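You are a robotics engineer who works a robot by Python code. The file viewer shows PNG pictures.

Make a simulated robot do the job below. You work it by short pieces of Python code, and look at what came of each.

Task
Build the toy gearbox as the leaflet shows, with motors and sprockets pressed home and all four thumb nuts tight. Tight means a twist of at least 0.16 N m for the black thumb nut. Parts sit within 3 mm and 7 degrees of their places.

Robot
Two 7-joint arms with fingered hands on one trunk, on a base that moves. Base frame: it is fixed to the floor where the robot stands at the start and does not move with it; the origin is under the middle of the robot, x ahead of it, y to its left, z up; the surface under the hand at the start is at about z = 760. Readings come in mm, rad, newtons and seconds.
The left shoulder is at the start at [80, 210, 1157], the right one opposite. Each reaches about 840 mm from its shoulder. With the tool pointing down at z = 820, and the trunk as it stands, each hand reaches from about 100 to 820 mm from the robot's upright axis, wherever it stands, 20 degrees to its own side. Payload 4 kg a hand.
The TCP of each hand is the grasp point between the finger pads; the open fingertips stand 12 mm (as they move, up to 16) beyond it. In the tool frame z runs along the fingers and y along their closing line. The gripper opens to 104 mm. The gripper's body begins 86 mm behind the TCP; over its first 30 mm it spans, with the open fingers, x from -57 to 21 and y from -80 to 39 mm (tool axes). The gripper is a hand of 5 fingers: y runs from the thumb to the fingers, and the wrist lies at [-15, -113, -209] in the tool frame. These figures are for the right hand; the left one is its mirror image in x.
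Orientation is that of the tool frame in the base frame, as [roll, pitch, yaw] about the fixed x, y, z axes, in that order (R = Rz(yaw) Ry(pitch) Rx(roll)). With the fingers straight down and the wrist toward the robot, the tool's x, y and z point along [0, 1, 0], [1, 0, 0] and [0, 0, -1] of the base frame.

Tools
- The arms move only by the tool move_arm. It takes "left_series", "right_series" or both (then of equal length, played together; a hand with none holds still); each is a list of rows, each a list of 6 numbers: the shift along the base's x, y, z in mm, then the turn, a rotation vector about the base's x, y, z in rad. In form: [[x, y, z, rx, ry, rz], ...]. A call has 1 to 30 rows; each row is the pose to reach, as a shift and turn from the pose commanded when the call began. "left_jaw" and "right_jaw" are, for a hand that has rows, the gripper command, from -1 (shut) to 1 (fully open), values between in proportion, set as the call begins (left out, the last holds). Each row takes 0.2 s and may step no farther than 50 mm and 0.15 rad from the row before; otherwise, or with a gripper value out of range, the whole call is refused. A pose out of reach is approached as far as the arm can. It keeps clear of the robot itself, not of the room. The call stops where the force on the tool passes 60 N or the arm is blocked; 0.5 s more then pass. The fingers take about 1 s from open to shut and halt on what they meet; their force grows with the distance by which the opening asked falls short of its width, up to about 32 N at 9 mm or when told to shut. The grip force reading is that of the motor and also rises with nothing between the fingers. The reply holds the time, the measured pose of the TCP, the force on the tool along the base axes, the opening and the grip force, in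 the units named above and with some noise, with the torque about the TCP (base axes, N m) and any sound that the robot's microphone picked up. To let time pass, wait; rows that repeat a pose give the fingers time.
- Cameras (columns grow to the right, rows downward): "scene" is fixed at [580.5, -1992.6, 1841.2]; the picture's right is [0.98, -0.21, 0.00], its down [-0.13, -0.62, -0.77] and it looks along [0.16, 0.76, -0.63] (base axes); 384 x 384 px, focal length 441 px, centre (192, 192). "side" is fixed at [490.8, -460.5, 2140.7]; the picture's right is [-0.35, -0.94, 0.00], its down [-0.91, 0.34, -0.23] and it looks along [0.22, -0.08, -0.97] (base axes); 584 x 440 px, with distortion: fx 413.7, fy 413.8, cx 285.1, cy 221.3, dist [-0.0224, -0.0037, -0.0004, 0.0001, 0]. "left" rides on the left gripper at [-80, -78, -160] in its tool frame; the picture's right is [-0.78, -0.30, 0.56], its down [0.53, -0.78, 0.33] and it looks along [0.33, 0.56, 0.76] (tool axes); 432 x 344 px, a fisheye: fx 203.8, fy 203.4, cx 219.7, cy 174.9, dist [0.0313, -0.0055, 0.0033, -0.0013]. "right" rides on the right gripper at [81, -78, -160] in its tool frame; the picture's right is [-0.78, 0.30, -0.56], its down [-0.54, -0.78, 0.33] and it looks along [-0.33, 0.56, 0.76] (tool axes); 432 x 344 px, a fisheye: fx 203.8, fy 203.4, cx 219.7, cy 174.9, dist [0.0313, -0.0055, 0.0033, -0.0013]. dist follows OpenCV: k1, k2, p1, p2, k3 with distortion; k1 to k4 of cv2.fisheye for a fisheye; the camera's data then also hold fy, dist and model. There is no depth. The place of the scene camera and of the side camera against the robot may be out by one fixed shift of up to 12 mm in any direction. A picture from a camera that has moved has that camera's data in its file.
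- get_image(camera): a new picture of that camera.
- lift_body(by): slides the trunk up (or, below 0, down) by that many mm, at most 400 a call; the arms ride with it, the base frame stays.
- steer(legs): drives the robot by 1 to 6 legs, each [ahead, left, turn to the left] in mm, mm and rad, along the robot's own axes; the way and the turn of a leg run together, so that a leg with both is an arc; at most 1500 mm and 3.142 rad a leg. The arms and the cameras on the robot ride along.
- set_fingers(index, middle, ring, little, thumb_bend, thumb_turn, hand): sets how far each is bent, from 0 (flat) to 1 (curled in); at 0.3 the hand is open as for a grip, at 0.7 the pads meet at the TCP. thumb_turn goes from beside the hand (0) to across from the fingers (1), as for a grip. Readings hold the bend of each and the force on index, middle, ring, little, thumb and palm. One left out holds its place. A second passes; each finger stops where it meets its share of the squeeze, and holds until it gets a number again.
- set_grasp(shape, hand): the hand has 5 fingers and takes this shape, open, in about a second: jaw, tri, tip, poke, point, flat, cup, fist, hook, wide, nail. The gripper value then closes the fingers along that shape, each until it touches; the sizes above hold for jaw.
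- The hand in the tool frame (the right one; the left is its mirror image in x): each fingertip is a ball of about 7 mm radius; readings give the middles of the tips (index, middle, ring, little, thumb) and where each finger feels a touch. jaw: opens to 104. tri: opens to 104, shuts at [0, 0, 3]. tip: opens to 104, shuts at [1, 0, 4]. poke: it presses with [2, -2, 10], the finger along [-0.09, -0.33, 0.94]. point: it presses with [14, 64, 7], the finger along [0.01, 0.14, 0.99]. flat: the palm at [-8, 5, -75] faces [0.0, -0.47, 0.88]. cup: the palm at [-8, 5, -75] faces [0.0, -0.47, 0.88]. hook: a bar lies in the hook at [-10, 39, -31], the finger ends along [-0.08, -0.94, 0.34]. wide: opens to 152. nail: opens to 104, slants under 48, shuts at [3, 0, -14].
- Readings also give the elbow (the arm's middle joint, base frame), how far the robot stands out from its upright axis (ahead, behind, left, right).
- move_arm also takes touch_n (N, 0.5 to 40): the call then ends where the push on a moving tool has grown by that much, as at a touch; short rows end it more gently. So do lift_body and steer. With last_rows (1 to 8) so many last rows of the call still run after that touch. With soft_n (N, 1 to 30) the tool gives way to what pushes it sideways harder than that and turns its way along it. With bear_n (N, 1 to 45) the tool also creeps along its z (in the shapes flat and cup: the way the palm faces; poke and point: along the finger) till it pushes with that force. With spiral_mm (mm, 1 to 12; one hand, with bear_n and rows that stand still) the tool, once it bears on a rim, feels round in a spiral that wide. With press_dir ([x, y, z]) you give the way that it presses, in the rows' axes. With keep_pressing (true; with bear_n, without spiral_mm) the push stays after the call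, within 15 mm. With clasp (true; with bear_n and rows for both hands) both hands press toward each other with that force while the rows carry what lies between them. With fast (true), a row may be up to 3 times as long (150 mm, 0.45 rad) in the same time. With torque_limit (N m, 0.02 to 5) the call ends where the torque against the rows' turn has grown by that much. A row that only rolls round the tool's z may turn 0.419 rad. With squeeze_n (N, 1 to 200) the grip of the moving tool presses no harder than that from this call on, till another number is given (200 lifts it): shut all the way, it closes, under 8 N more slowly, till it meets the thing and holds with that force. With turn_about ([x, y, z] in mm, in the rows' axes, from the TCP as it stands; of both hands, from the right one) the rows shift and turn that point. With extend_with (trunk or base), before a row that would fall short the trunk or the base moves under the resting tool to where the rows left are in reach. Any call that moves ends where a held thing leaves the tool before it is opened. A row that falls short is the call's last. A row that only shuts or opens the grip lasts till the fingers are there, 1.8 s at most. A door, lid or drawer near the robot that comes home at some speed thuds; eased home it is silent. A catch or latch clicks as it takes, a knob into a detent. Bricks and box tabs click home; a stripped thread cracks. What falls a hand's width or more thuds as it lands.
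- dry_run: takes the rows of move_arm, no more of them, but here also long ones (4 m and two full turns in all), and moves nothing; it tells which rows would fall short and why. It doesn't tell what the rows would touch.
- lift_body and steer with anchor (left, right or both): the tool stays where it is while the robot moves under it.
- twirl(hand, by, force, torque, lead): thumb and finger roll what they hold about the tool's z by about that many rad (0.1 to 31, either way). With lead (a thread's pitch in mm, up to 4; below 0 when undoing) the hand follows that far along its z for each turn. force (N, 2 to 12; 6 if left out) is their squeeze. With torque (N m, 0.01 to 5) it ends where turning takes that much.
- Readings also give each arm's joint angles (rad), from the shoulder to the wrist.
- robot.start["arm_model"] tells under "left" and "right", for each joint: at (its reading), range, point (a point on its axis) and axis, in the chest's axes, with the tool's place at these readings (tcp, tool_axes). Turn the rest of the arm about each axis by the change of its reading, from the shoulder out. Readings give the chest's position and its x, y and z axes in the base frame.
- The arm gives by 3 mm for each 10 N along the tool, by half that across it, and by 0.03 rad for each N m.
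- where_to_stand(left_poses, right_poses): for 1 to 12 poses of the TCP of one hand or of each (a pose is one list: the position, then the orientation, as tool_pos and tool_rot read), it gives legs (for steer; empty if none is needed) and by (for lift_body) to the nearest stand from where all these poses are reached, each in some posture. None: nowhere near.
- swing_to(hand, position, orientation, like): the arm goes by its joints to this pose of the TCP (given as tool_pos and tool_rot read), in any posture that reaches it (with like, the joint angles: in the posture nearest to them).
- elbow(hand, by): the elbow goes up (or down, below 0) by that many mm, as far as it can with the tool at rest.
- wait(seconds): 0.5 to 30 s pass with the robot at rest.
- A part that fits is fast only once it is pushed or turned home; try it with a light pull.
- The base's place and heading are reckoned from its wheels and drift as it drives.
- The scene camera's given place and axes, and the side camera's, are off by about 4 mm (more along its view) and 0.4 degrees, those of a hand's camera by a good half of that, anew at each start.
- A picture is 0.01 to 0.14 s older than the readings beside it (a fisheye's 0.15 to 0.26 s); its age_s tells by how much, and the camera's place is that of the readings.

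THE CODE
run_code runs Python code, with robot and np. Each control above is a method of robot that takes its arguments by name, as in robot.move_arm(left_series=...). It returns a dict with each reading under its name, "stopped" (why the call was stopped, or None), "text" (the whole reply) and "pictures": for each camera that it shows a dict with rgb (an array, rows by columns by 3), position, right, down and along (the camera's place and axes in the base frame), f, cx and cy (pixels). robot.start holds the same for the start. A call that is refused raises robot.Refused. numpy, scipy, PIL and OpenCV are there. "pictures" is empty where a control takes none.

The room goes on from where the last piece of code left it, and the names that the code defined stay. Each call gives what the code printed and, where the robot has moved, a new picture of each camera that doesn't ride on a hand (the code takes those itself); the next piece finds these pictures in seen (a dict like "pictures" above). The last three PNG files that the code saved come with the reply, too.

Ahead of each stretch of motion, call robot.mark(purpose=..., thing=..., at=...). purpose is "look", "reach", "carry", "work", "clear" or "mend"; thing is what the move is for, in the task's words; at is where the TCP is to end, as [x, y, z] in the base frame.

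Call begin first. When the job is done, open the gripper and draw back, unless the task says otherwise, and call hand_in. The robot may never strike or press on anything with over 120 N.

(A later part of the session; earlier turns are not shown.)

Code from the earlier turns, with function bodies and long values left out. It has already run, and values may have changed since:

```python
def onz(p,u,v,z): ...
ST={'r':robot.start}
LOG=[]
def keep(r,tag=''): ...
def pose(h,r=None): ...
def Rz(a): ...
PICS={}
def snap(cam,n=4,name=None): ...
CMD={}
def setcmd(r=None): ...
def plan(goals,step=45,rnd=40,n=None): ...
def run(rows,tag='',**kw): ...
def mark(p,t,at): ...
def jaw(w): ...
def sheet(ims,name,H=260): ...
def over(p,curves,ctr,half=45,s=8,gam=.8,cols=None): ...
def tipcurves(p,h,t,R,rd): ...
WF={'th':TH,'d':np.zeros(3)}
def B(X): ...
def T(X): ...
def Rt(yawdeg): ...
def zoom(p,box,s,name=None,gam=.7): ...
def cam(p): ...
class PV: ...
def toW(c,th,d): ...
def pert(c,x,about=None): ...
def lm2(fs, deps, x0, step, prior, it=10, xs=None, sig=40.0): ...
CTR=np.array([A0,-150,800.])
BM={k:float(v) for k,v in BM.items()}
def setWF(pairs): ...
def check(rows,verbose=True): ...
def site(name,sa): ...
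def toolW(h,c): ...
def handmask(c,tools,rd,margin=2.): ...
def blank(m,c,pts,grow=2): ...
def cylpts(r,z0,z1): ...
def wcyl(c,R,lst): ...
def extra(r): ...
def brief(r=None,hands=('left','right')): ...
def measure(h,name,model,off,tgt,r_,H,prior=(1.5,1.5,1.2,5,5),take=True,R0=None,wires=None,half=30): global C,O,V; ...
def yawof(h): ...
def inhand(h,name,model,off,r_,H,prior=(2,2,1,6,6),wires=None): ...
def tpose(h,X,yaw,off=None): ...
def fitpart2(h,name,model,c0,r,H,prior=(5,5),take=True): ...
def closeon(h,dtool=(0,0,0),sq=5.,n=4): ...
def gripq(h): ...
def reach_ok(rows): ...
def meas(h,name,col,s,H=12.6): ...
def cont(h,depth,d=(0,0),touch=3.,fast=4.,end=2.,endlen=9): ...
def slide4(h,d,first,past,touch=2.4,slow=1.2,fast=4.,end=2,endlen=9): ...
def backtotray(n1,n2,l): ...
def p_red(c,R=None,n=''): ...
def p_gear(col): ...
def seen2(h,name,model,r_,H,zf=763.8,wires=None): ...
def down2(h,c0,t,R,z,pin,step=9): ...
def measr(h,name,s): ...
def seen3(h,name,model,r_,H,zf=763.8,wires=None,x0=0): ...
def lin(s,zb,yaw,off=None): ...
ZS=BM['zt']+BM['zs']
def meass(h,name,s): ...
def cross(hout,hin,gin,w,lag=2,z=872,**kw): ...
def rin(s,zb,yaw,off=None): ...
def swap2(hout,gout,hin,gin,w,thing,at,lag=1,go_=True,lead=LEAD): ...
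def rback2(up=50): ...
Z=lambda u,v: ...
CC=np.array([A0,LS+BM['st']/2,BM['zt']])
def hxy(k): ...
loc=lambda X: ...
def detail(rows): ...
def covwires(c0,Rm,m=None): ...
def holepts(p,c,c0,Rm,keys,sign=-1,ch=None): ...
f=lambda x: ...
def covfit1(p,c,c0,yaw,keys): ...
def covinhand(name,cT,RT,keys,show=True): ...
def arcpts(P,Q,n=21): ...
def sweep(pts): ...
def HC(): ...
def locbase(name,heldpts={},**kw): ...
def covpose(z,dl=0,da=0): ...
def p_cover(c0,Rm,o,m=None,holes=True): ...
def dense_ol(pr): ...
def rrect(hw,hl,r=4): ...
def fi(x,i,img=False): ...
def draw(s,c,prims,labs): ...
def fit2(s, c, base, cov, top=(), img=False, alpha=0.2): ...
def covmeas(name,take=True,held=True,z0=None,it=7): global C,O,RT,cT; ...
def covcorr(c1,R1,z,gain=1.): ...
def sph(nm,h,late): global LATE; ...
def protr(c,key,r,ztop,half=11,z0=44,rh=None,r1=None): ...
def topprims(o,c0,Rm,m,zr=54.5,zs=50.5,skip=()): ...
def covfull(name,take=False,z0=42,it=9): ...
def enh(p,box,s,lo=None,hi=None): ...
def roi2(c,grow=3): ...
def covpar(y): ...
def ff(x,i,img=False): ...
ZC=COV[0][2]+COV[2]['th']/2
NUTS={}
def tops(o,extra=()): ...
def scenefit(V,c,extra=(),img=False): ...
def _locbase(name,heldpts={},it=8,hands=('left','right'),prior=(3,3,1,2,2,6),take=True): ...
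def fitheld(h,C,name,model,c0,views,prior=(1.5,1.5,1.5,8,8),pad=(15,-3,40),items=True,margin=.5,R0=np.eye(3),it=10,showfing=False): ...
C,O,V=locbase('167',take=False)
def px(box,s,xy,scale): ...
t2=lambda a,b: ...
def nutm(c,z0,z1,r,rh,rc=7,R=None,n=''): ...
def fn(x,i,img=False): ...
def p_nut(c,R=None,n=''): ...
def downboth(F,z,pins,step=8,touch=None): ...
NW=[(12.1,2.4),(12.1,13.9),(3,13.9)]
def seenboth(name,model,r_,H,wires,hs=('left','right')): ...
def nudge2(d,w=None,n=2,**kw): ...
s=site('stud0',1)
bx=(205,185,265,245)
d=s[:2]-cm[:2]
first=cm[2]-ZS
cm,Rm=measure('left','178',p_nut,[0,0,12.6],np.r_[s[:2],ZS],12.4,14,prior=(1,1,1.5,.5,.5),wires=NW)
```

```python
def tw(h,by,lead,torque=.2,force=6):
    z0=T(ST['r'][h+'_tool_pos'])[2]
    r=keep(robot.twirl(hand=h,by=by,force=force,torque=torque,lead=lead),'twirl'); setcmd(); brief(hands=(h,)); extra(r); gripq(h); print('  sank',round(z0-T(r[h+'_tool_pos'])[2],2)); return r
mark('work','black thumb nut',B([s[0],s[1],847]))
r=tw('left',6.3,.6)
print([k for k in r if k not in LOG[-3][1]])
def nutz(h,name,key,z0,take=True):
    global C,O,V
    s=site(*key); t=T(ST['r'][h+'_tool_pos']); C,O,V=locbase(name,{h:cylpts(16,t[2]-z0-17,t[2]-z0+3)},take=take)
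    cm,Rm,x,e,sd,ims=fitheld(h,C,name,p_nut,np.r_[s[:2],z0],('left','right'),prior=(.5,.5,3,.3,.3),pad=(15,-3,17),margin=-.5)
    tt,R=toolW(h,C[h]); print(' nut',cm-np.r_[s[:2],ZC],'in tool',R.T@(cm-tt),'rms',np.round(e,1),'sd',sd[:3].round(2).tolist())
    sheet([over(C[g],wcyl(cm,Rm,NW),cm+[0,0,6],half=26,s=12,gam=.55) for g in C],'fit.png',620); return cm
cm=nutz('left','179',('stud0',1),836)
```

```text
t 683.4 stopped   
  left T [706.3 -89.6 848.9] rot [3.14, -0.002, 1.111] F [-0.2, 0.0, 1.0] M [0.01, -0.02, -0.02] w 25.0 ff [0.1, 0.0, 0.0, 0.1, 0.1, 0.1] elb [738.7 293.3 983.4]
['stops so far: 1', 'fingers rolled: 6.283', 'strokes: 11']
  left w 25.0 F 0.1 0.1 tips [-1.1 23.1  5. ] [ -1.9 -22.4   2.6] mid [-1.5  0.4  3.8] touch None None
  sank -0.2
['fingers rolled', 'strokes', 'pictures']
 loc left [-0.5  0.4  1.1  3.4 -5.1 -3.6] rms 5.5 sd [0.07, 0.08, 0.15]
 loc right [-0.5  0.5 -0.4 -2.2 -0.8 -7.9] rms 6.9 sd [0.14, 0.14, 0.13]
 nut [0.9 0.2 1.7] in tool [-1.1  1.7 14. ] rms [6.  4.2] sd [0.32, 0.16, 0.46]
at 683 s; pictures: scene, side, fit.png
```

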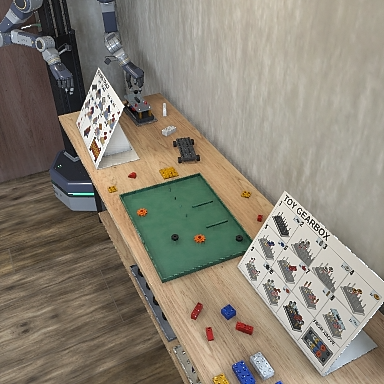

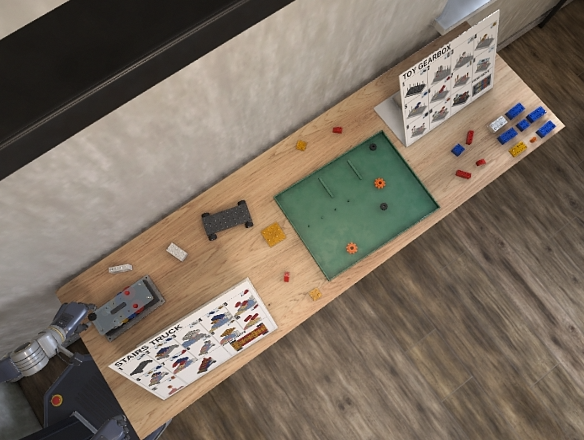

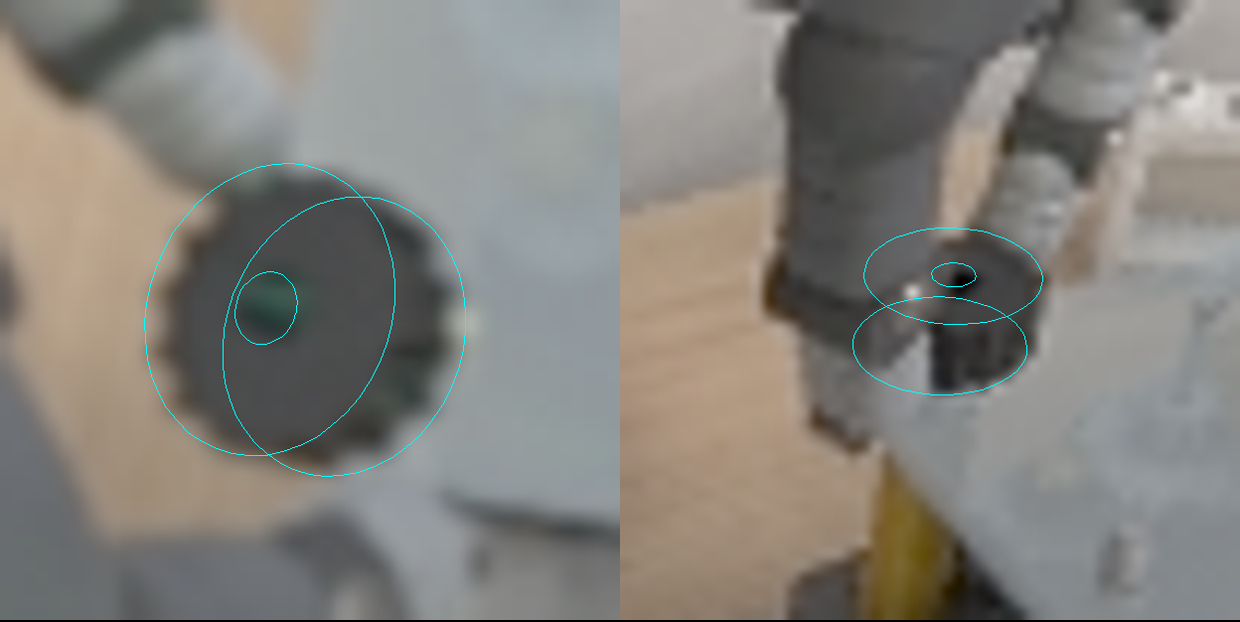

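```python
r=tw('left',17,.9)
print(r['text'][-700:])
cm=nutz('left','180',('stud0',1),833.5)
```

```text
t 776.7 stopped it turns too hard, or the strokes slip, at about 0.12 N m | HEARD thud
  left T [712.9 -98.7 843.6] rot [3.133, -0.02, 0.443] F [0.6, -0.4, 2.6] M [-0.07, -0.09, -0.02] w 68.3 ff [3.3, 0.0, 0.1, 0.1, 0.1, 0.0] elb [726.  309.5 985.8]
['heard: thud', 'stops so far: 1', 'fingers rolled: 16.074', 'strokes: 23', 'stopped: it turns too hard, or the strokes slip, at about 0.12 N m']
  left w 68.3 F 3.3 0.1 tips [ 0.1 40.3  4.2] [  0.2 -43.8   2.8] mid [ 0.2 -1.8  3.5] touch [-3.3, 44.2, 11.1] None
  sank 5.3
, 1.0, 1.0, 1.0, 0.7, 1.0]
right_finger forces: [0.1, 0.0, 0.0, 0.0, 0.0, 0.1]
right_fingertips: [[1.6, 3.9, 3.5], [-8.7, -2.0, -59.4], [-25.0, -5.4, -65.3], [-37.1, -6.0, -70.5], [-0.2, -6.4, 2.9]]
right_joint angles: [-0.387, -0.757, 0.187, 2.313, -0.056, -0.941, 0.312]
right_elbow: [-168.6, 413.1, 1082.4]
trunk travel left (down, up): [-660.0, 180.0]
robot x, y, heading: [126.3, 531.6, -0.787]
stands out: [503.0, 270.0, 276.0, 348.0]
chest position: [126.6, 526.1, 1284.9]
chest axes: [[0.7048, -0.7094, -0.0007], [0.7094, 0.7048, 0.0004], [0.0002, -0.0008, 1.0]]
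heard: thud
stops so far: 1
fingers rolled: 16.074
strokes: 23
stopped: it turns too hard, or the strokes slip, at about 0.12 N m
 loc left [  4.5  -4.6   0.9  -0.9  -1.5 -62.7] rms 5.2 sd [0.05, 0.09, 0.19]
 loc right [  2.2  -0.4   3.4   3.7  -0.3 -52.4] rms 7.0 sd [0.15, 0.14, 0.16]
 nut [ 0.4 -0.2 -2.1] in tool [-17.2 -11.4  11.6] rms [5.8 8.1] sd [0.17, 0.2, 0.31]
at 777 s; pictures: scene, side, fit.png
```

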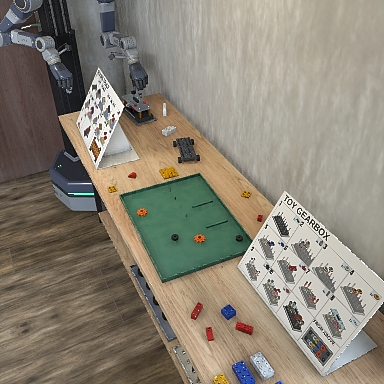

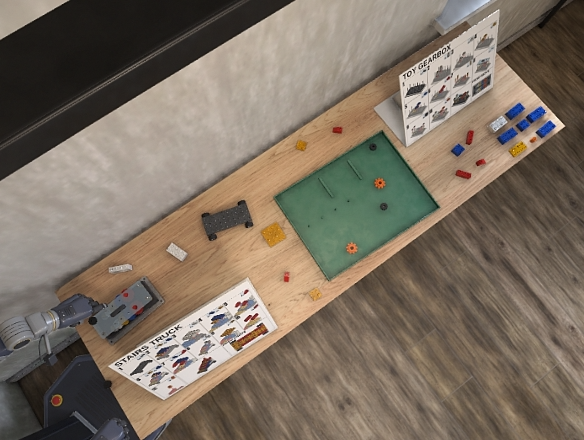

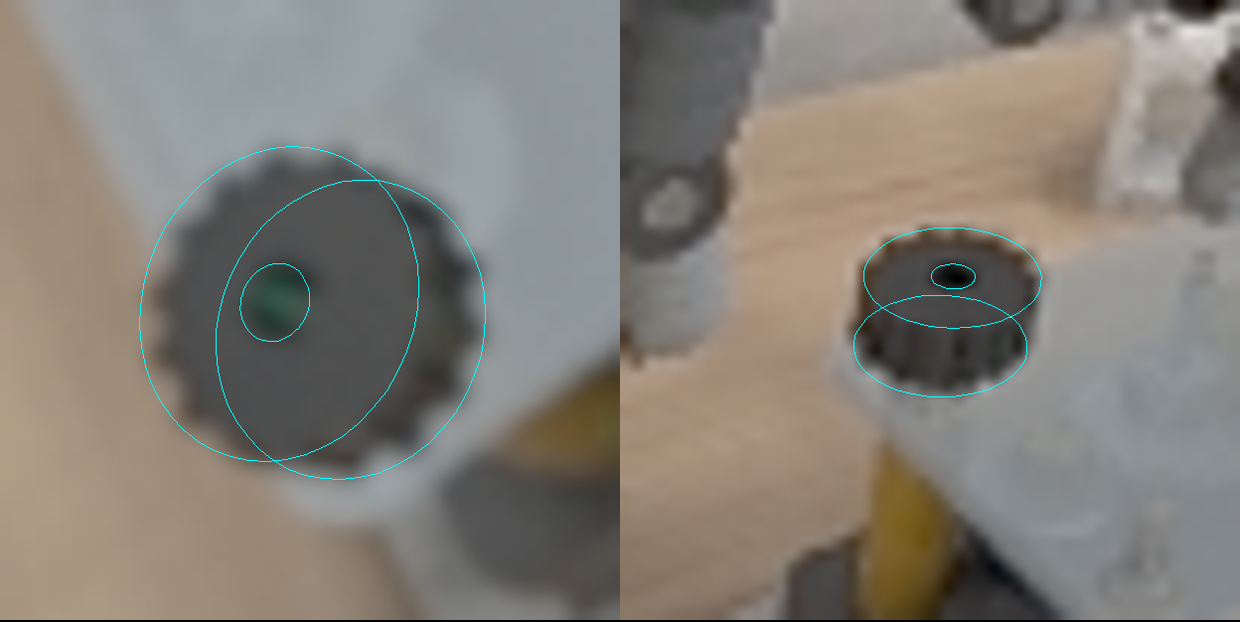

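```python
print(r['text'][:1500]); print([ (t,l.get('robot x, y, heading')) for t,l in LOG[-5:]]); brief()
PL=snap('left',8,'l181'); PR=snap('right',8,'r181'); PS=snap('side',6,'s181'); PC=snap('scene',6,'c181')
sheet([zoom(PL,(0,0,432,344),2),zoom(PR,(0,0,432,344),2)],'fit.png',688)
sheet([zoom(PS,(0,230,260,440),4),zoom(PC,(0,60,200,260),4)],'fit2.png',800)
```

```text
time: 776.7
left_tool_pos: [505.8, 271.7, 843.6]
left_tool_rot: [3.133, -0.02, 0.443]
left_force: [0.6, -0.4, 2.6]
left_mean force: [-0.4, 0.94, 3.24]
left_wrist_torque: [-0.07, -0.09, -0.02]
left_gripper_width: 68.3
left_grip_force: 0.0
left_shape: tip
left_bend: [0.44, 0.93, 0.95, 0.96, 0.43, 1.0]
left_finger forces: [3.3, 0.0, 0.1, 0.1, 0.1, 0.0]
left_fingertips: [[0.1, 40.3, 4.2], [9.5, -4.4, -46.7], [25.7, -6.5, -54.6], [35.6, -8.4, -62.1], [0.2, -43.8, 2.8]]
left_touch: [[-3.3, 44.2, 11.1], -, -, -, -]
left_joint angles: [0.031, -0.002, -0.295, 1.731, 0.035, -1.075, -0.091]
left_elbow: [320.0, 635.4, 985.8]
right_tool_pos: [182.8, 188.5, 890.4]
right_tool_rot: [3.141, -0.002, 0.781]
right_force: [-1.0, 0.6, 0.2]
right_mean force: [-0.24, -0.06, 0.04]
right_wrist_torque: [0.02, 0.01, -0.01]
right_gripper_width: 0.0
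right_grip_force: 5.9
right_shape: tip
right_bend: [0.7, 1.0, 1.0, 1.0, 0.7, 1.0]
right_finger forces: [0.1, 0.0, 0.0, 0.0, 0.0, 0.1]
right_fingertips: [[1.6, 3.9, 3.5], [-8.7, -2.0, -59.4], [-25.0, -5.4, -65.3], [-37.1, -6.0, -70.5], [-0.2, -6.4, 2.9]]
right_joint angles: [-0.387, -0.757, 0.187, 2.313, -0.056, -0.941, 0.312]
right_elbow: [-168.6, 413.1, 1082.4]
trunk travel left (down, up): [-660.0, 180.0]
robot x, y, heading: [126.3, 531.6, -0.787]
stands out: [503.0, 270.0, 276.0, 348.0]
chest position: [126.6, 526.1, 1284.9]
chest axes: [[0.7048, -0.7094, -0.0007], [0.7094, 0.7048, 0.0004], [0.0002, -0.0008, 1.0]]
heard: thud
stops so far: 1
fingers rolled
[('drive', [126.2, 531.5, -0.787]), ('', [126.3, 531.5, -0.787]), ('', [126.3, 531.5, -0.787]), ('twirl', [126.3, 531.6, -0.787]), ('twirl', [126.3, 531.6, -0.787])]
t 776.7 stopped it turns too hard, or the strokes slip, at about 0.12 N m | HEARD thud
  left T [712.9 -98.7 843.6] rot [3.133, -0.02, 0.443] F [0.6, -0.4, 2.6] M [-0.07, -0.09, -0.02] w 68.3 ff [3.3, 0.0, 0.1, 0.1, 0.1, 0.0] elb [726.  309.5 985.8]
  right T [389.9 -15.4 890.4] rot [3.141, -0.002, 0.781] F [-1.0, 0.6, 0.2] M [0.02, 0.01, -0.01] w 0.0 ff [0.1, 0.0, 0.0, 0.0, 0.0, 0.1] elb [ 190.8  351.  1082.4]
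at 777 s; pictures: fit.png, fit2.png
```

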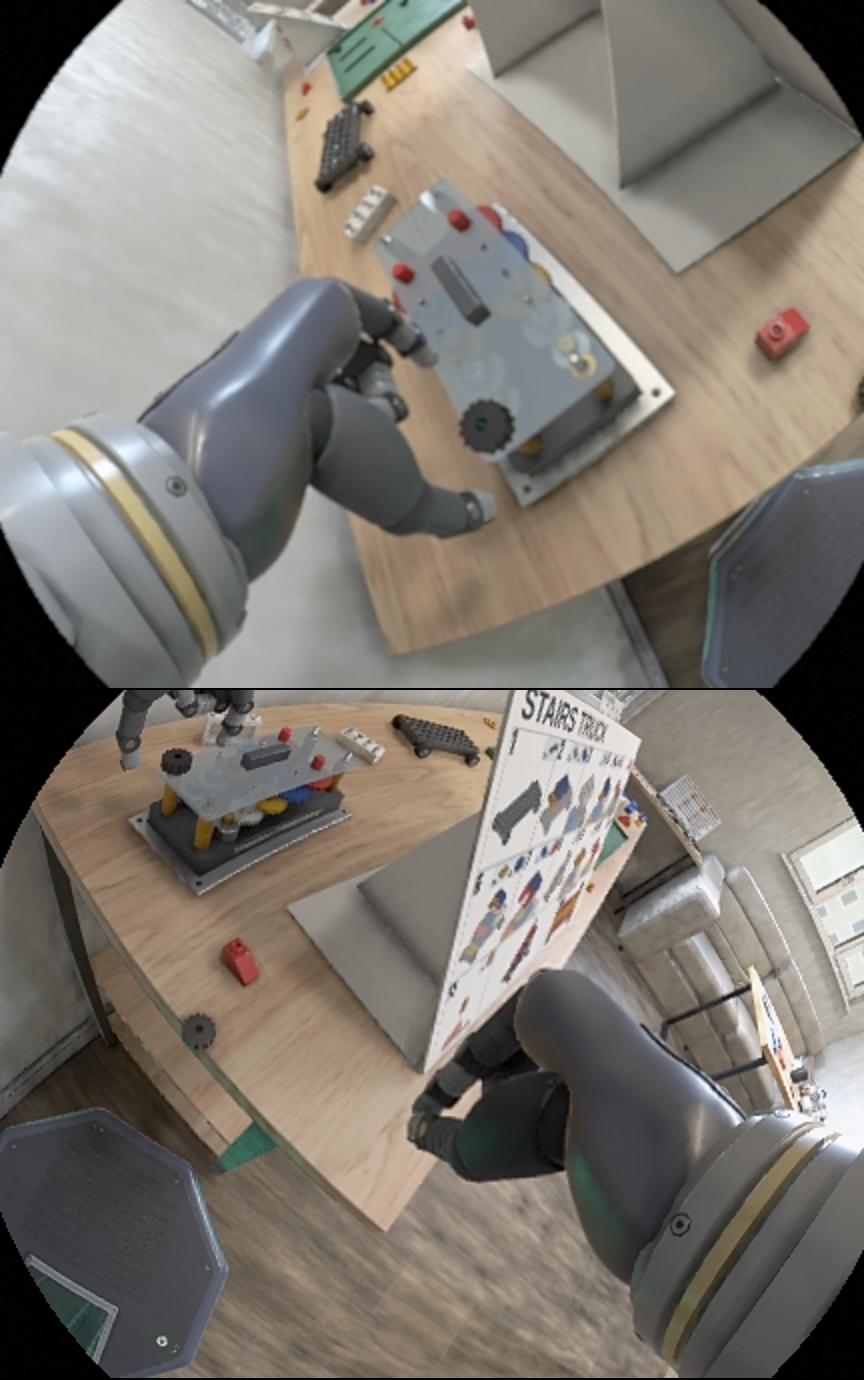

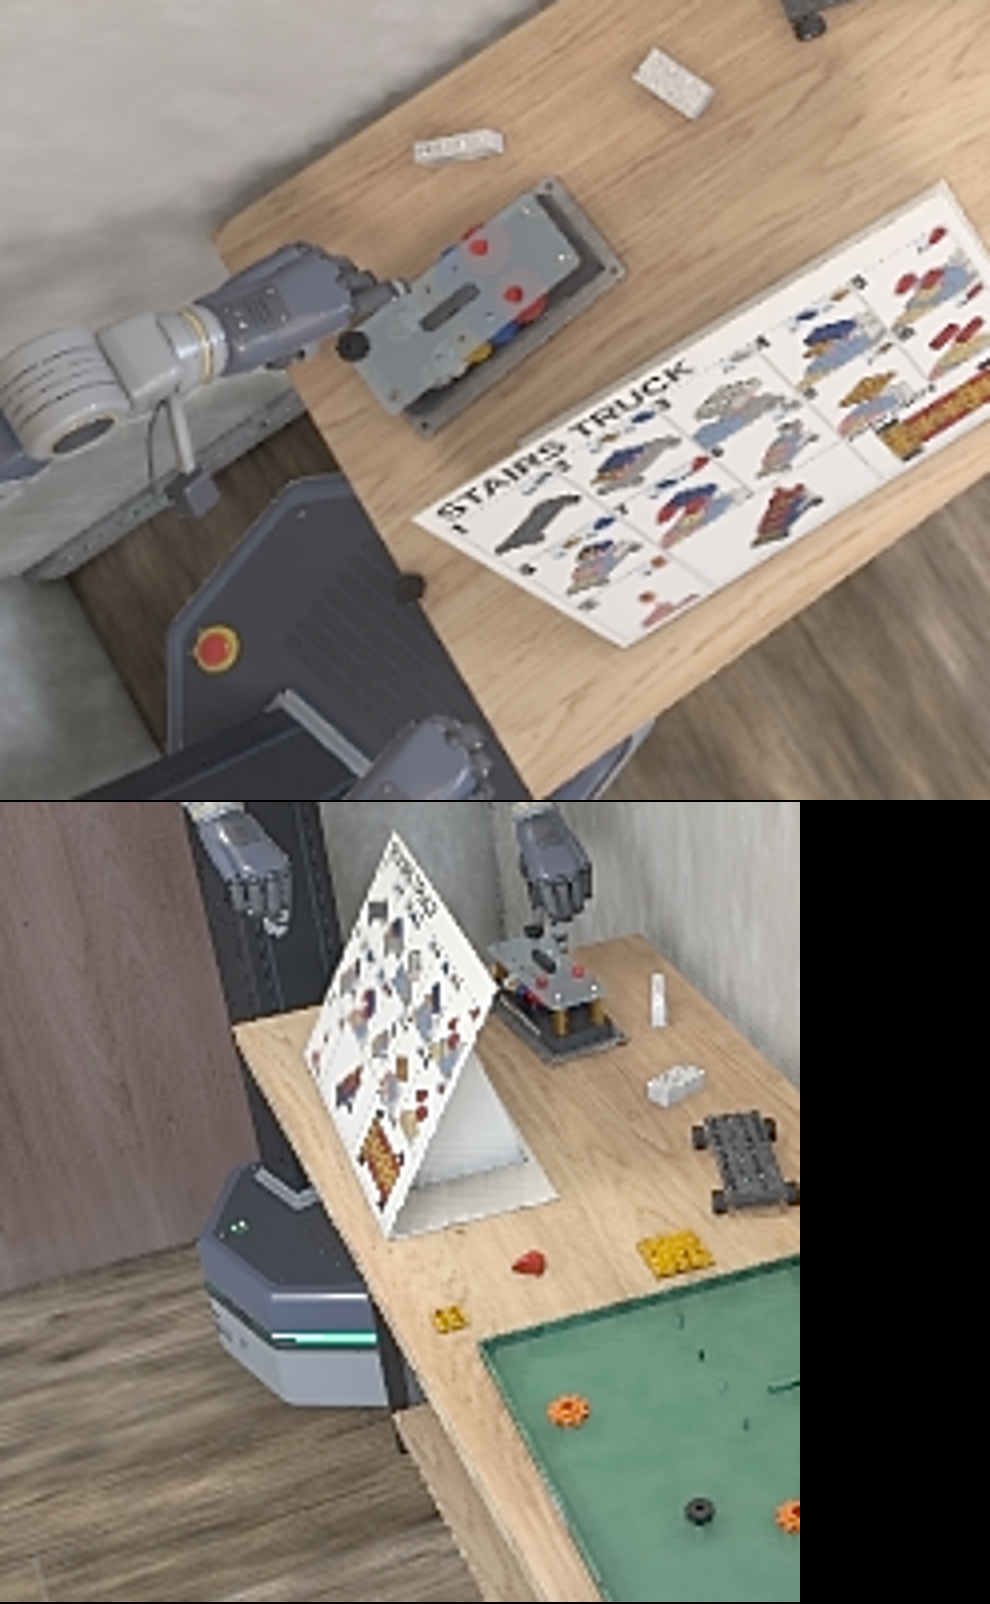

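```python
print(CTR,CC)
for t,l in LOG[-7:]: print(t,l['time'],l['right_fingertips'][0],l['right_fingertips'][4],(l.get('right_touch') or [0]*5)[::4])
cr=toW(cam(PR),WF['th'],WF['d']); print(onz(cr,99.5,170.5,775))
sheet([zoom(PR,(75,146,125,196),12,gam=.55),zoom(PR,(70,18,106,54),16,gam=.55)],'fit.png',600)
```

```text
[ 680. -150.  800.] [ 680.  -175.5  788.7]
 646.9 [0.4, 16.7, 3.9] [-0.1, -18.3, 3.3] [[0.0, 11.9, 3.5], [-0.2, -11.3, 2.6]]
drive 652.2 [0.4, 16.7, 3.9] [0.2, -16.8, 2.9] [[0.0, 12.3, 4.0], [0.0, -12.1, 3.6]]
drive 655.9 [0.4, 16.7, 3.9] [1.0, -16.6, 1.8] [[0.5, 13.1, 3.8], [1.0, -12.2, 2.8]]
 658.5 [0.4, 16.7, 3.9] [1.0, -16.6, 1.8] [[-0.2, 13.8, 3.8], [1.5, -12.2, 2.5]]
 660.9 [0.1, 17.7, 4.6] [0.3, -16.9, 2.1] [[-1.0, 11.9, 4.1], [-0.1, -11.7, 2.2]]
twirl 683.4 [-0.2, 17.4, 3.5] [-0.2, -16.8, 3.4] [[0.8, 13.5, 3.8], [-0.5, -10.8, 2.4]]
twirl 776.7 [1.6, 3.9, 3.5] [-0.2, -6.4, 2.9] [0, 0]
[516.    3.8 775. ]
at 777 s; pictures: fit.png
```

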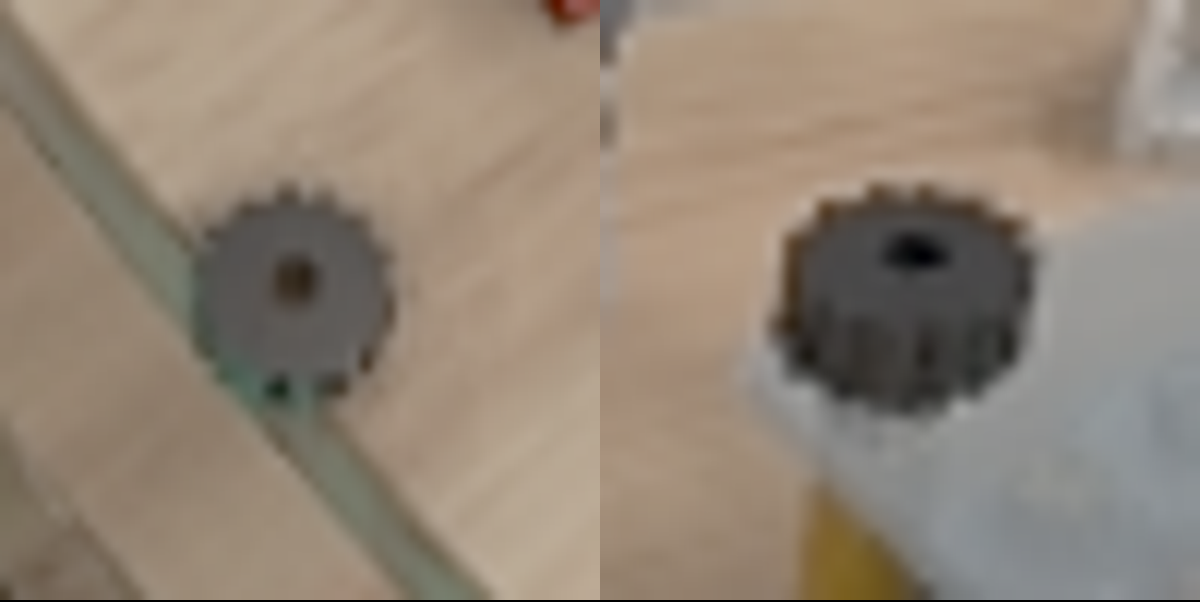

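```python
WG=dict(th=WF['th'],d=WF['d'].copy())
def GT(X): return T(Rz(WG['th'])@np.array(X,float)+WG['d'])
def TG(X): return (B(X)-WG['d'])@Rz(WG['th'])
def siteT(*k): return GT(site(*k))
def _locbase(name,heldpts={},it=8,hands=('left','right'),prior=(3,3,1,2,2,6),take=True):
    O={h:cam(snap(h,5,h[0]+name) if take else PICS[h[0]+name]) for h in('left','right')}
    C={h:toW(O[h],WG['th'],WG['d']) for h in O}; rd=PICS['l'+name]['read']; tools={h:toolW(h,C[h]) for h in C}; V={}
    for h in hands:
        box,m=roi2(C[h]); m=m*handmask(C[h],tools,rd)
        for g,pts in heldpts.items(): m=blank(m,C[h],tools[g][0]+pts@tools[g][1].T)
        V[h]=PV(C[h],box,m,ss=4); c=C[h]
        x,e,sd=lm2([lambda x:scenefit(V[h],pert(c,x,CTR))],[range(6)],np.zeros(6),[.35,.35,.35,2,2,2],prior,it=it); C[h]=pert(c,x,CTR)
        print(' loc',h,x,'rms',round(e[0],1),'sd',np.round(sd[:3],2).tolist())
    return C,O,V
GBO={}
def setWG(C,O,hs=('left','right')):
    old=dict(WF); setWF([(C[h],O[h]) for h in hs]); WG.update(th=WF['th'],d=WF['d'].copy()); WF.update(old)
    GBO.update(th=WG['th']-WF['th'],d=T(WG['d'])); print(' gearbox moved',GT(CC)-CC,'deg',round(np.degrees(GBO['th']),2))
NUTS['stud0',1]=831.9-BM['zt']
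C,O,V=locbase('181',take=False,prior=(8,8,1,2,2,80),it=12); setWG(C,O)
C,O,V=locbase('181',take=False,prior=(3,3,1,2,2,12)); setWG(C,O)
print(siteT('stud0',1),siteT('stud1',-1)); print('brick',onz(cr,120,135,772),'edge',onz(cr,75+130/12,146+170/12,761.5),onz(cr,75+420/12,146+520/12,761.5))
c0,t,R,ims=fitpart2('right','181',p_nut,[516,3.8,761.5],12.4,13.8,take=False); sheet(ims+[V['left'].I,scenefit(V['left'],C['left'],img=True)],'fit.png',420)
```

```text
loc left [  4.5  -4.7   1.1  -2.   -4.1 -65.3] rms 5.1 sd [0.05, 0.08, 0.17]
 loc right [  1.4   0.1   4.    3.8   2.2 -56.8] rms 7.2 sd [0.12, 0.14, 0.15]
 gearbox moved [-1.6  2.1 -0. ] deg 3.5
 loc left [ 1.6 -2.3  1.  -2.1 -6.2 -3.4] rms 5.4 sd [0.05, 0.08, 0.15]
 loc right [ 0.3  0.1  1.6  2.4  0.8 -2.4] rms 7.0 sd [0.12, 0.13, 0.15]
 gearbox moved [-2.5  3.2  0. ] deg 3.66
[697.1 -87.4 788.7] [ 657.9 -257.3  788.7]
brick [541.7 -57.6 772. ] edge [544.5   5.7 761.5] [488.6   6.8 761.5]
 part right [517.8   3.2 761.5] in tool [128.6  17.7 128.1] tool z 889.5 rms 6.4
at 777 s; pictures: fit.png
```

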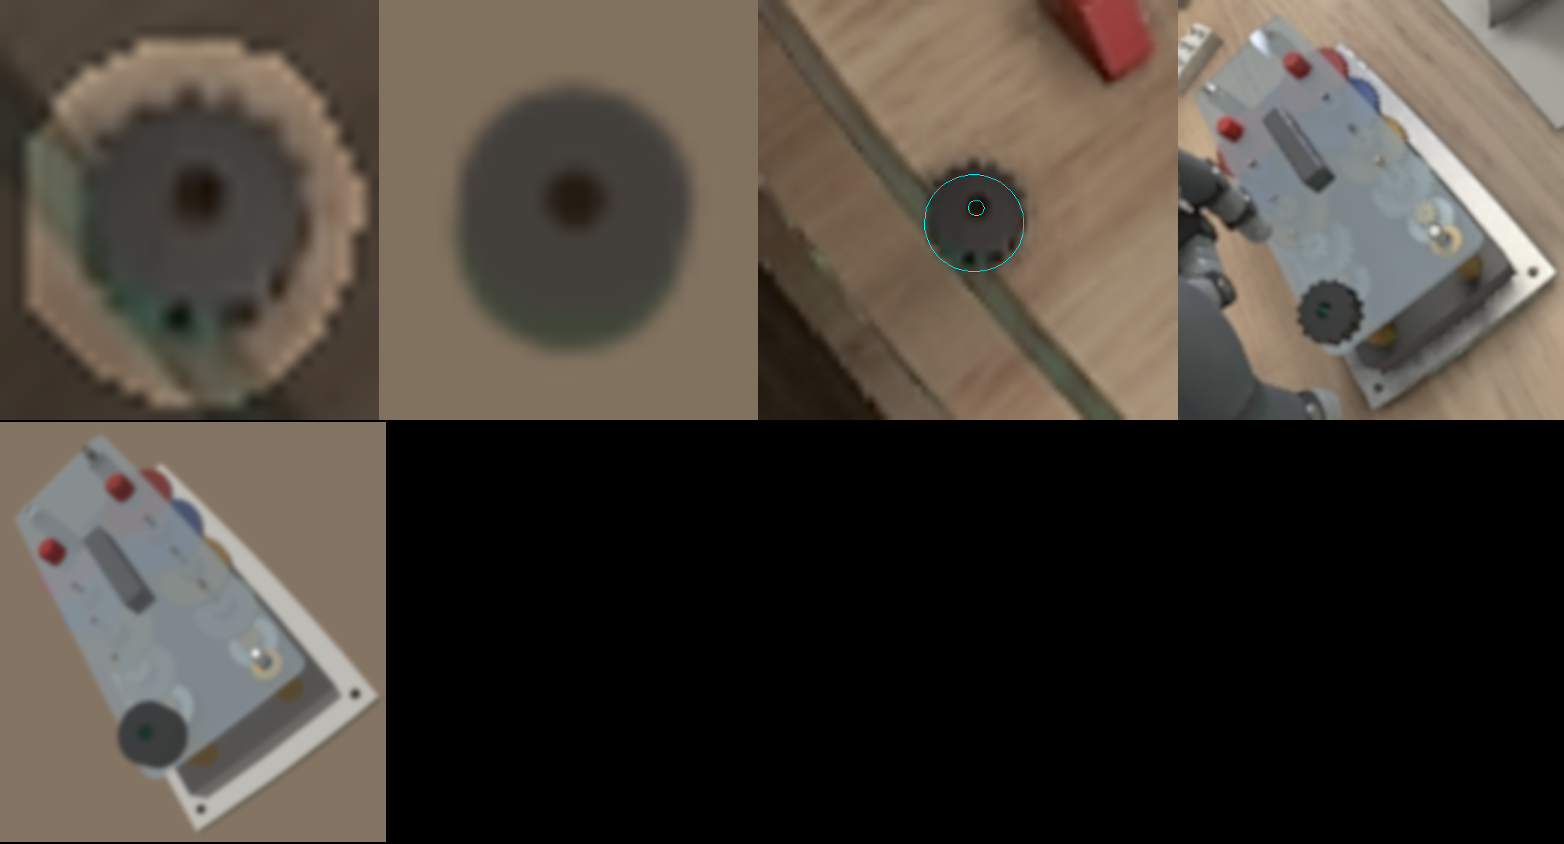

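```python
s=siteT('stud0',1); t=T(CMD['left'][0])
G=[(B([t[0],t[1],860]),Rt(-93)),tpose('left',[s[0],s[1],866],-52,(2,0,0))]
rows=plan({'left':G},25,10); check(rows); print(len(rows['left']))
mark('mend','black thumb nut',G[-1][0]); r=run(rows); brief(hands=('left',))
r=keep(robot.set_grasp(shape='tri',hand='left')); brief(hands=('left',)); print(r['left_fingertips'],r['left_bend'])
```

```text
left leaf/wall/table [ 49.3  87.7 169.6] ik 0.0 elbow [737.3 278.9 984.9]
arm-arm 133
13
t 779.7 stopped   
  left T [695.1 -89.4 866. ] rot [3.138, 0.001, 1.169] F [-0.3, 0.9, 0.5] M [0.0, 0.0, 0.01] w 69.4 ff [0.0, 0.0, 0.0, 0.1, 0.0, 0.1] elb [738.  283.2 985.4]
t 780.6 stopped   
  left T [695.4 -89.6 865.9] rot [3.139, 0.001, 1.169] F [-0.2, -0.5, -0.3] M [-0.04, -0.02, 0.0] w 98.3 ff [0.0, 0.1, 0.0, 0.0, 0.0, 0.0] elb [738.  283.2 985.4]
[[-7.7, 57.8, 3.0], [9.2, 55.9, 3.5], [25.7, -6.5, -54.6], [35.6, -8.4, -62.1], [-0.2, -59.1, 2.8]] [0.3, 0.32, 0.95, 0.96, 0.33, 0.97]
at 781 s; pictures: scene, side
```

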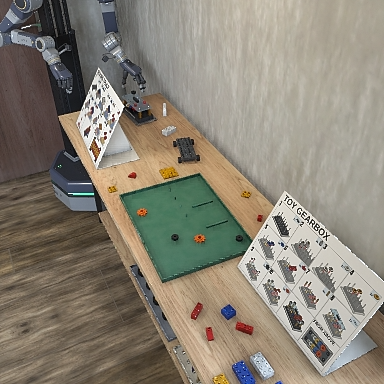

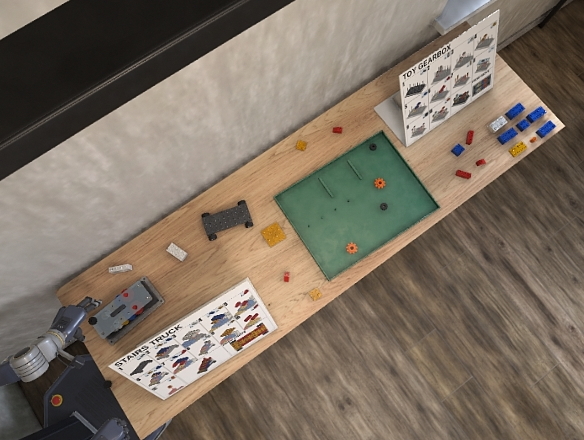

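```python
def nutz(h,name,key,z0,take=True,pz=3):
    global C,O,V
    s=site(*key); keepN=NUTS.pop(key,None); t,R=toolW(h,toW(cam(snap(h,1)),WG['th'],WG['d']))
    C,O,V=locbase(name,{h:(np.r_[s[:2],z0]+cylpts(16,-3,17)-t)@R},take=take)
    cm,Rm,x,e,sd,ims=fitheld(h,C,name,p_nut,np.r_[s[:2],z0],('left','right'),prior=(.5,.5,pz,.3,.3),pad=(15,-3,17),margin=-.5)
    if keepN is not None: NUTS[key]=keepN
    tt,R=toolW(h,C[h]); o=R.T@(cm-tt); print(' nut',cm-np.r_[s[:2],832.2],'in tool',o,'rms',np.round(e,1),'sd',sd[:3].round(2).tolist())
    sheet([over(C[g],wcyl(cm,Rm,NW)+tipcurves(C[g],h,tt,R,ST['r']),cm+[0,0,6],half=30,s=10,gam=.55) for g in C],'fit.png',600); return cm,o
cm,o=nutz('left','182',('stud0',1),832.2,pz=.5)
d=CMD['left'][1]@(o-[.5,.4,13.8]); print(d)
rows=[np.r_[d[:2]*min(1,k*3+.3),d[2]*k,0,0,0] for k in(.04,.14,.32,.58,.82,.95,1)]
mark('mend','black thumb nut',CMD['left'][0]+d); r=run({'left':rows},left_jaw=jaw(34)); brief(hands=('left',)); print(r['left_fingertips'],r.get('left_touch'))
cm,o=nutz('left','183',('stud0',1),832.2,pz=.5)
```

```text
loc left [-0.1 -1.4  1.8  0.8 10.4 -5.5] rms 5.1 sd [0.06, 0.08, 0.14]
 loc right [ 1.2 -0.2  0.5 -1.1  1.3 -5.5] rms 6.6 sd [0.13, 0.14, 0.15]
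 nut [0.7 0.2 0.4] in tool [ 3.1 -2.6 34.1] rms [6.3 7.3] sd [0.24, 0.15, 0.28]
[ -1.8   3.6 -20.3]
t 782.5 stopped   
  left T [695.9 -84.1 846. ] rot [3.138, 0.001, 1.167] F [0.6, 0.0, 0.5] M [0.03, 0.0, 0.03] w 35.2 ff [0.0, 0.1, 0.0, 0.1, 0.0, 0.0] elb [734.2 290.6 985. ]
[[-8.2, 22.9, 3.5], [8.8, 24.2, 4.1], [25.7, -6.5, -54.6], [35.6, -8.4, -62.1], [0.3, -24.6, 3.5]] None
 loc left [ 0.2 -2.   2.2  1.4  9.9 -4.8] rms 5.1 sd [0.06, 0.08, 0.13]
 loc right [ 0.6  0.1  0.6  1.6  1.8 -6.5] rms 6.8 sd [0.13, 0.14, 0.14]
 nut [1.  0.2 0.5] in tool [ 0.5  1.1 15.2] rms [5.6 3.7] sd [0.24, 0.14, 0.32]
at 783 s; pictures: scene, side, fit.png
```

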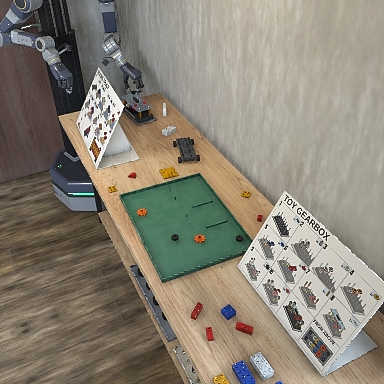

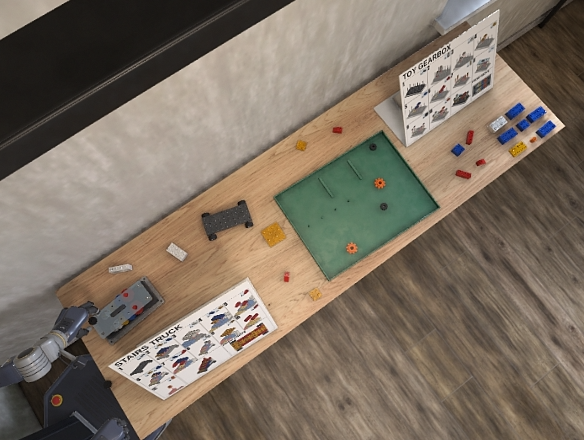

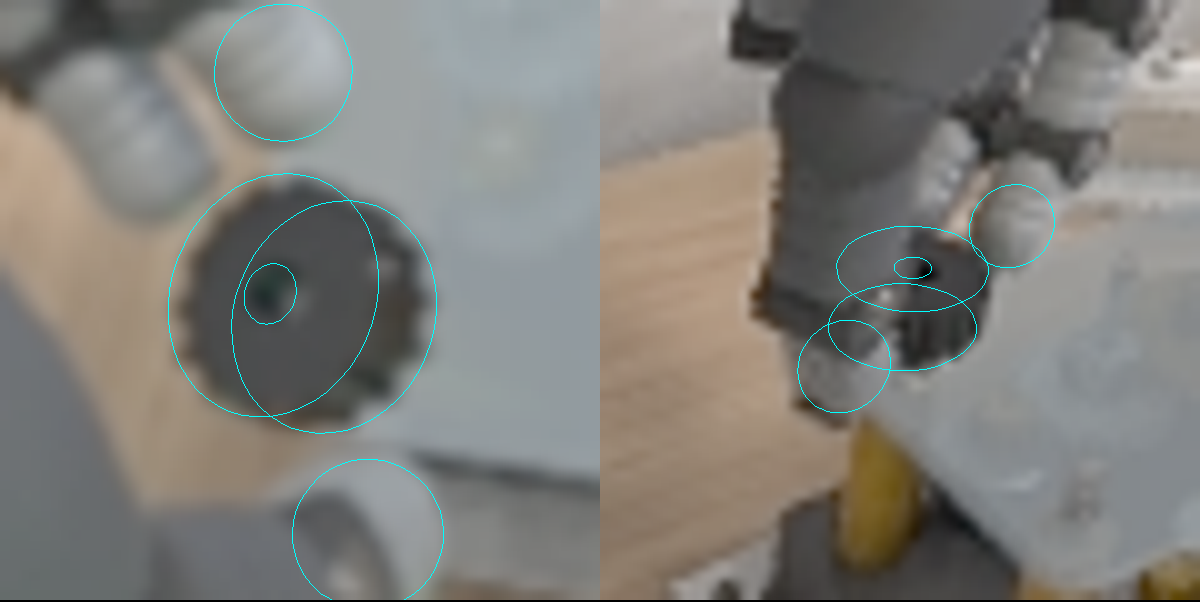

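```python
def tq(h):
    r=ST['r']; R=pose(h)[1]; print('  F tool',(R.T@np.array(r.get(h+'_mean force') or r[h+'_force'])).round(1),'M tool',(R.T@np.array(r[h+'_wrist_torque'])).round(3).tolist(),'ff',r[h+'_finger forces'],'\n  tips',[r[h+'_fingertips'][i] for i in(0,1,4)],'\n  touch',[(r.get(h+'_touch') or [None]*5)[i] for i in(0,1,4)])
r=closeon('left',(0,.3,.7),sq=16,n=5); tq('left')
```

```text
t 784.6 stopped   
  left T [696.4 -83.9 845.5] rot [3.138, 0.001, 1.167] F [-0.4, -0.6, -0.3] M [-0.03, 0.02, -0.03] w 17.0 ff [6.7, 4.8, 0.1, 0.0, 11.7, 0.1] elb [736.3 292.9 982.5]
  F tool [-0.1 -0.6 -0.5] M tool [0.007, -0.036, 0.03] ff [6.7, 4.8, 0.1, 0.0, 11.7, 0.1] 
  tips [[-7.4, 15.9, 4.1], [9.8, 14.4, 3.8], [-0.1, -17.5, 2.9]] 
  touch [[-6.1, 12.2, 3.9], [6.4, 9.9, 3.6], [-1.4, -12.4, 3.5]]
at 785 s; pictures: scene, side
```

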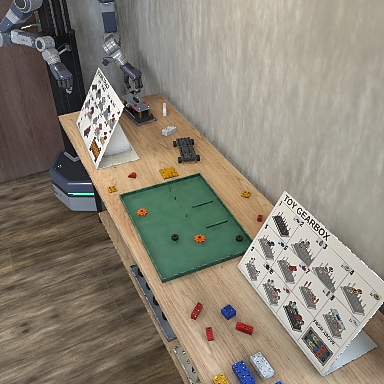

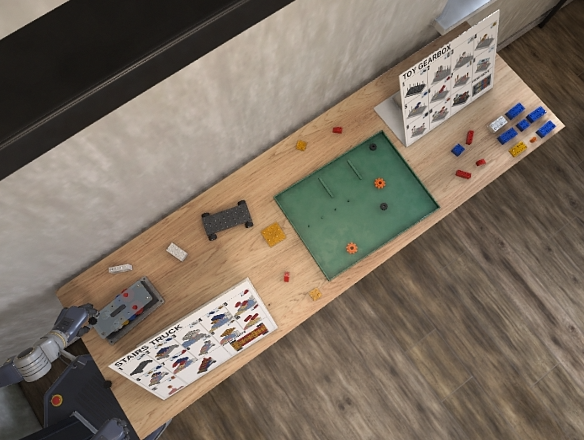

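```python
def wturn(h,ang,step=.03,lim=.21,sq=26,pre=2):
    y0=yawof(h); n=int(round(ang/step)); rows=[[0,0,0,0,0,0]]*pre+[[0,0,0,0,0,-step*(i+1)] for i in range(n)]
    r=run({h:rows},torque_limit=lim,squeeze_n=sq,**{h+'_jaw':-1}); setcmd_h(h); brief(hands=(h,)); extra(r); tq(h); print('  turned deg',round(y0-yawof(h),1)); return r
def setcmd_h(h): CMD[h]=pose(h)
mark('work','black thumb nut',CMD['left'][0])
r=wturn('left',.33)
cm,o=nutz('left','184',('stud0',1),832.2,pz=.5)
```

```text
t 788.3 stopped   
  left T [696.1 -85.3 845.8] rot [3.139, -0.002, 0.845] F [1.0, 2.6, 2.4] M [0.01, -0.06, 0.17] w 13.9 ff [12.7, 14.1, 0.1, 0.1, 24.7, 0.0] elb [732.5 315.5 985.7]
['stops so far: 1']
  F tool [ 2.6 -1.  -2.4] M tool [-0.038, 0.048, -0.17] ff [12.7, 14.1, 0.1, 0.1, 24.7, 0.0] 
  tips [[-11.0, 14.9, 4.5], [8.9, 12.1, 3.6], [-1.0, -15.6, 3.2]] 
  touch [[-8.3, 10.8, 4.5], [5.5, 9.1, 4.1], [-0.8, -11.0, 3.9]]
  turned deg 18.5
 loc left [ 2.3 -0.6  1.5 -0.6 11.4  2.6] rms 5.0 sd [0.05, 0.08, 0.13]
 loc right [-0.2 -0.   1.7 -1.1  0.1 -4. ] rms 6.7 sd [0.13, 0.15, 0.17]
 nut [1.4 0.  0.5] in tool [-0.6  1.7 13.9] rms [5.7 5.4] sd [0.25, 0.26, 0.36]
at 788 s; pictures: scene, side, fit.png
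```

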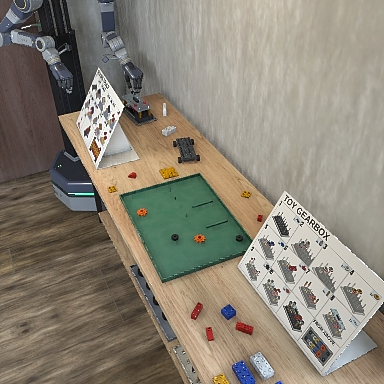

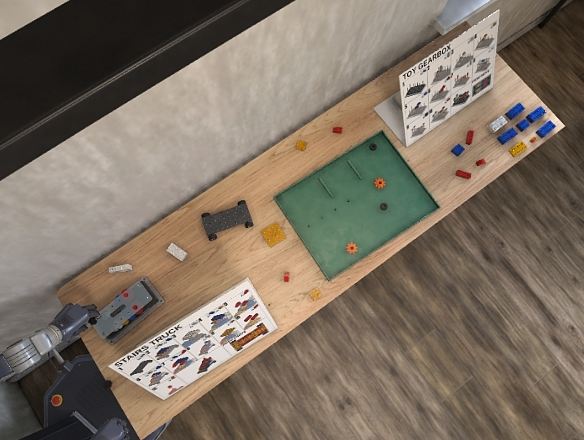

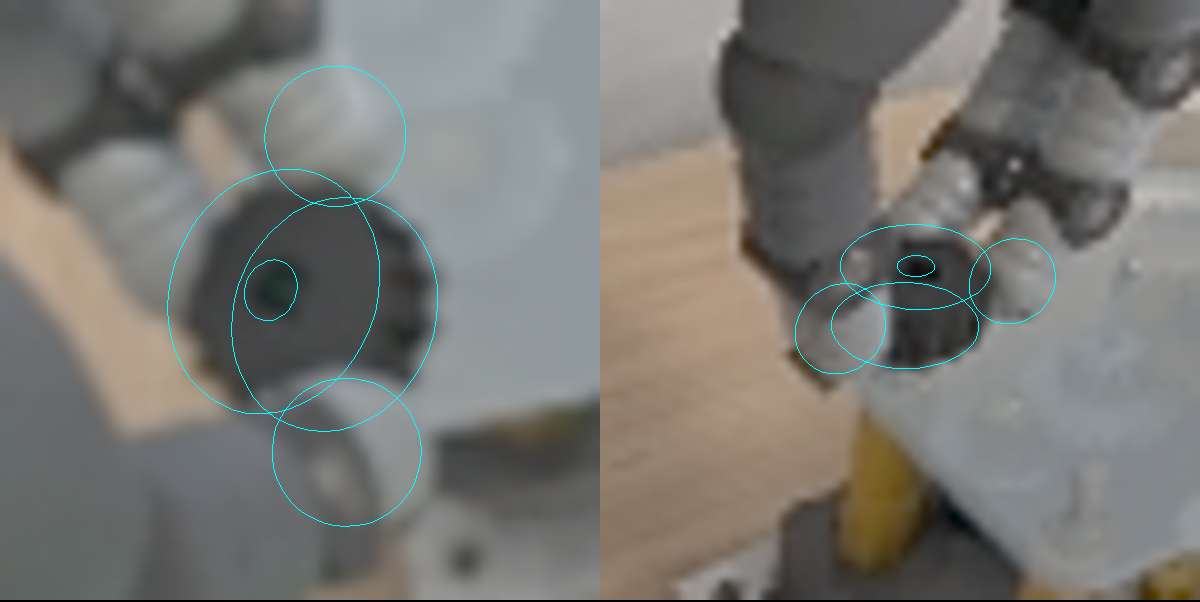

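```python
g=robot.get_image(camera='left'); print([k for k in g if k!='pictures'][:12])
def mz(h,n=12):
    v=[]
    for i in range(n):
        g=robot.get_image(camera=h)
        if h+'_wrist_torque' not in g: return None
        v.append(g[h+'_wrist_torque'][2])
    print('  Mz',round(np.mean(v),3),'sd',round(np.std(v),3),'t',g.get('time')); return np.mean(v)
mz('left'); print([l['left_wrist_torque'][2] for t,l in LOG[-12:]])
```

```text
['stopped', 'text', 'taken']
[-0.01, 0.0, 0.0, -0.02, -0.01, -0.02, -0.02, 0.01, 0.0, 0.03, -0.03, 0.17]
at 788 s; pictures: none, as the robot has not moved
```

```python
r=wturn('left',.15,step=.025,lim=.08,pre=0)
cm,o=nutz('left','185',('stud0',1),832.2,pz=.5)
```

```text
t 789.7 stopped   
  left T [695.9 -85.6 845.8] rot [3.14, -0.003, 0.694] F [1.5, 1.9, 3.7] M [0.02, -0.05, 0.18] w 14.0 ff [14.5, 16.6, 0.0, 0.1, 24.9, 0.0] elb [726.9 321.1 984.9]
['stops so far: 1']
  F tool [ 2.4 -0.5 -3.7] M tool [-0.016, 0.052, -0.18] ff [14.5, 16.6, 0.0, 0.1, 24.9, 0.0] 
  tips [[-9.6, 14.1, 3.9], [9.0, 12.9, 4.9], [-1.0, -15.6, 3.2]] 
  touch [[-8.4, 11.7, 3.8], [5.6, 10.4, 4.6], [-1.9, -11.1, 2.8]]
  turned deg 8.7
 loc left [ 2.5 -0.6  1.7  0.6  5.  10.9] rms 4.9 sd [0.05, 0.07, 0.09]
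 loc right [ 1.  -1.   0.7 -0.6  1.5 -3.4] rms 6.8 sd [0.13, 0.14, 0.16]
 nut [ 1.2 -0.5  0.6] in tool [-0.6  2.1 13.8] rms [5.1 4.1] sd [0.25, 0.28, 0.35]
at 790 s; pictures: scene, side, fit.png
```

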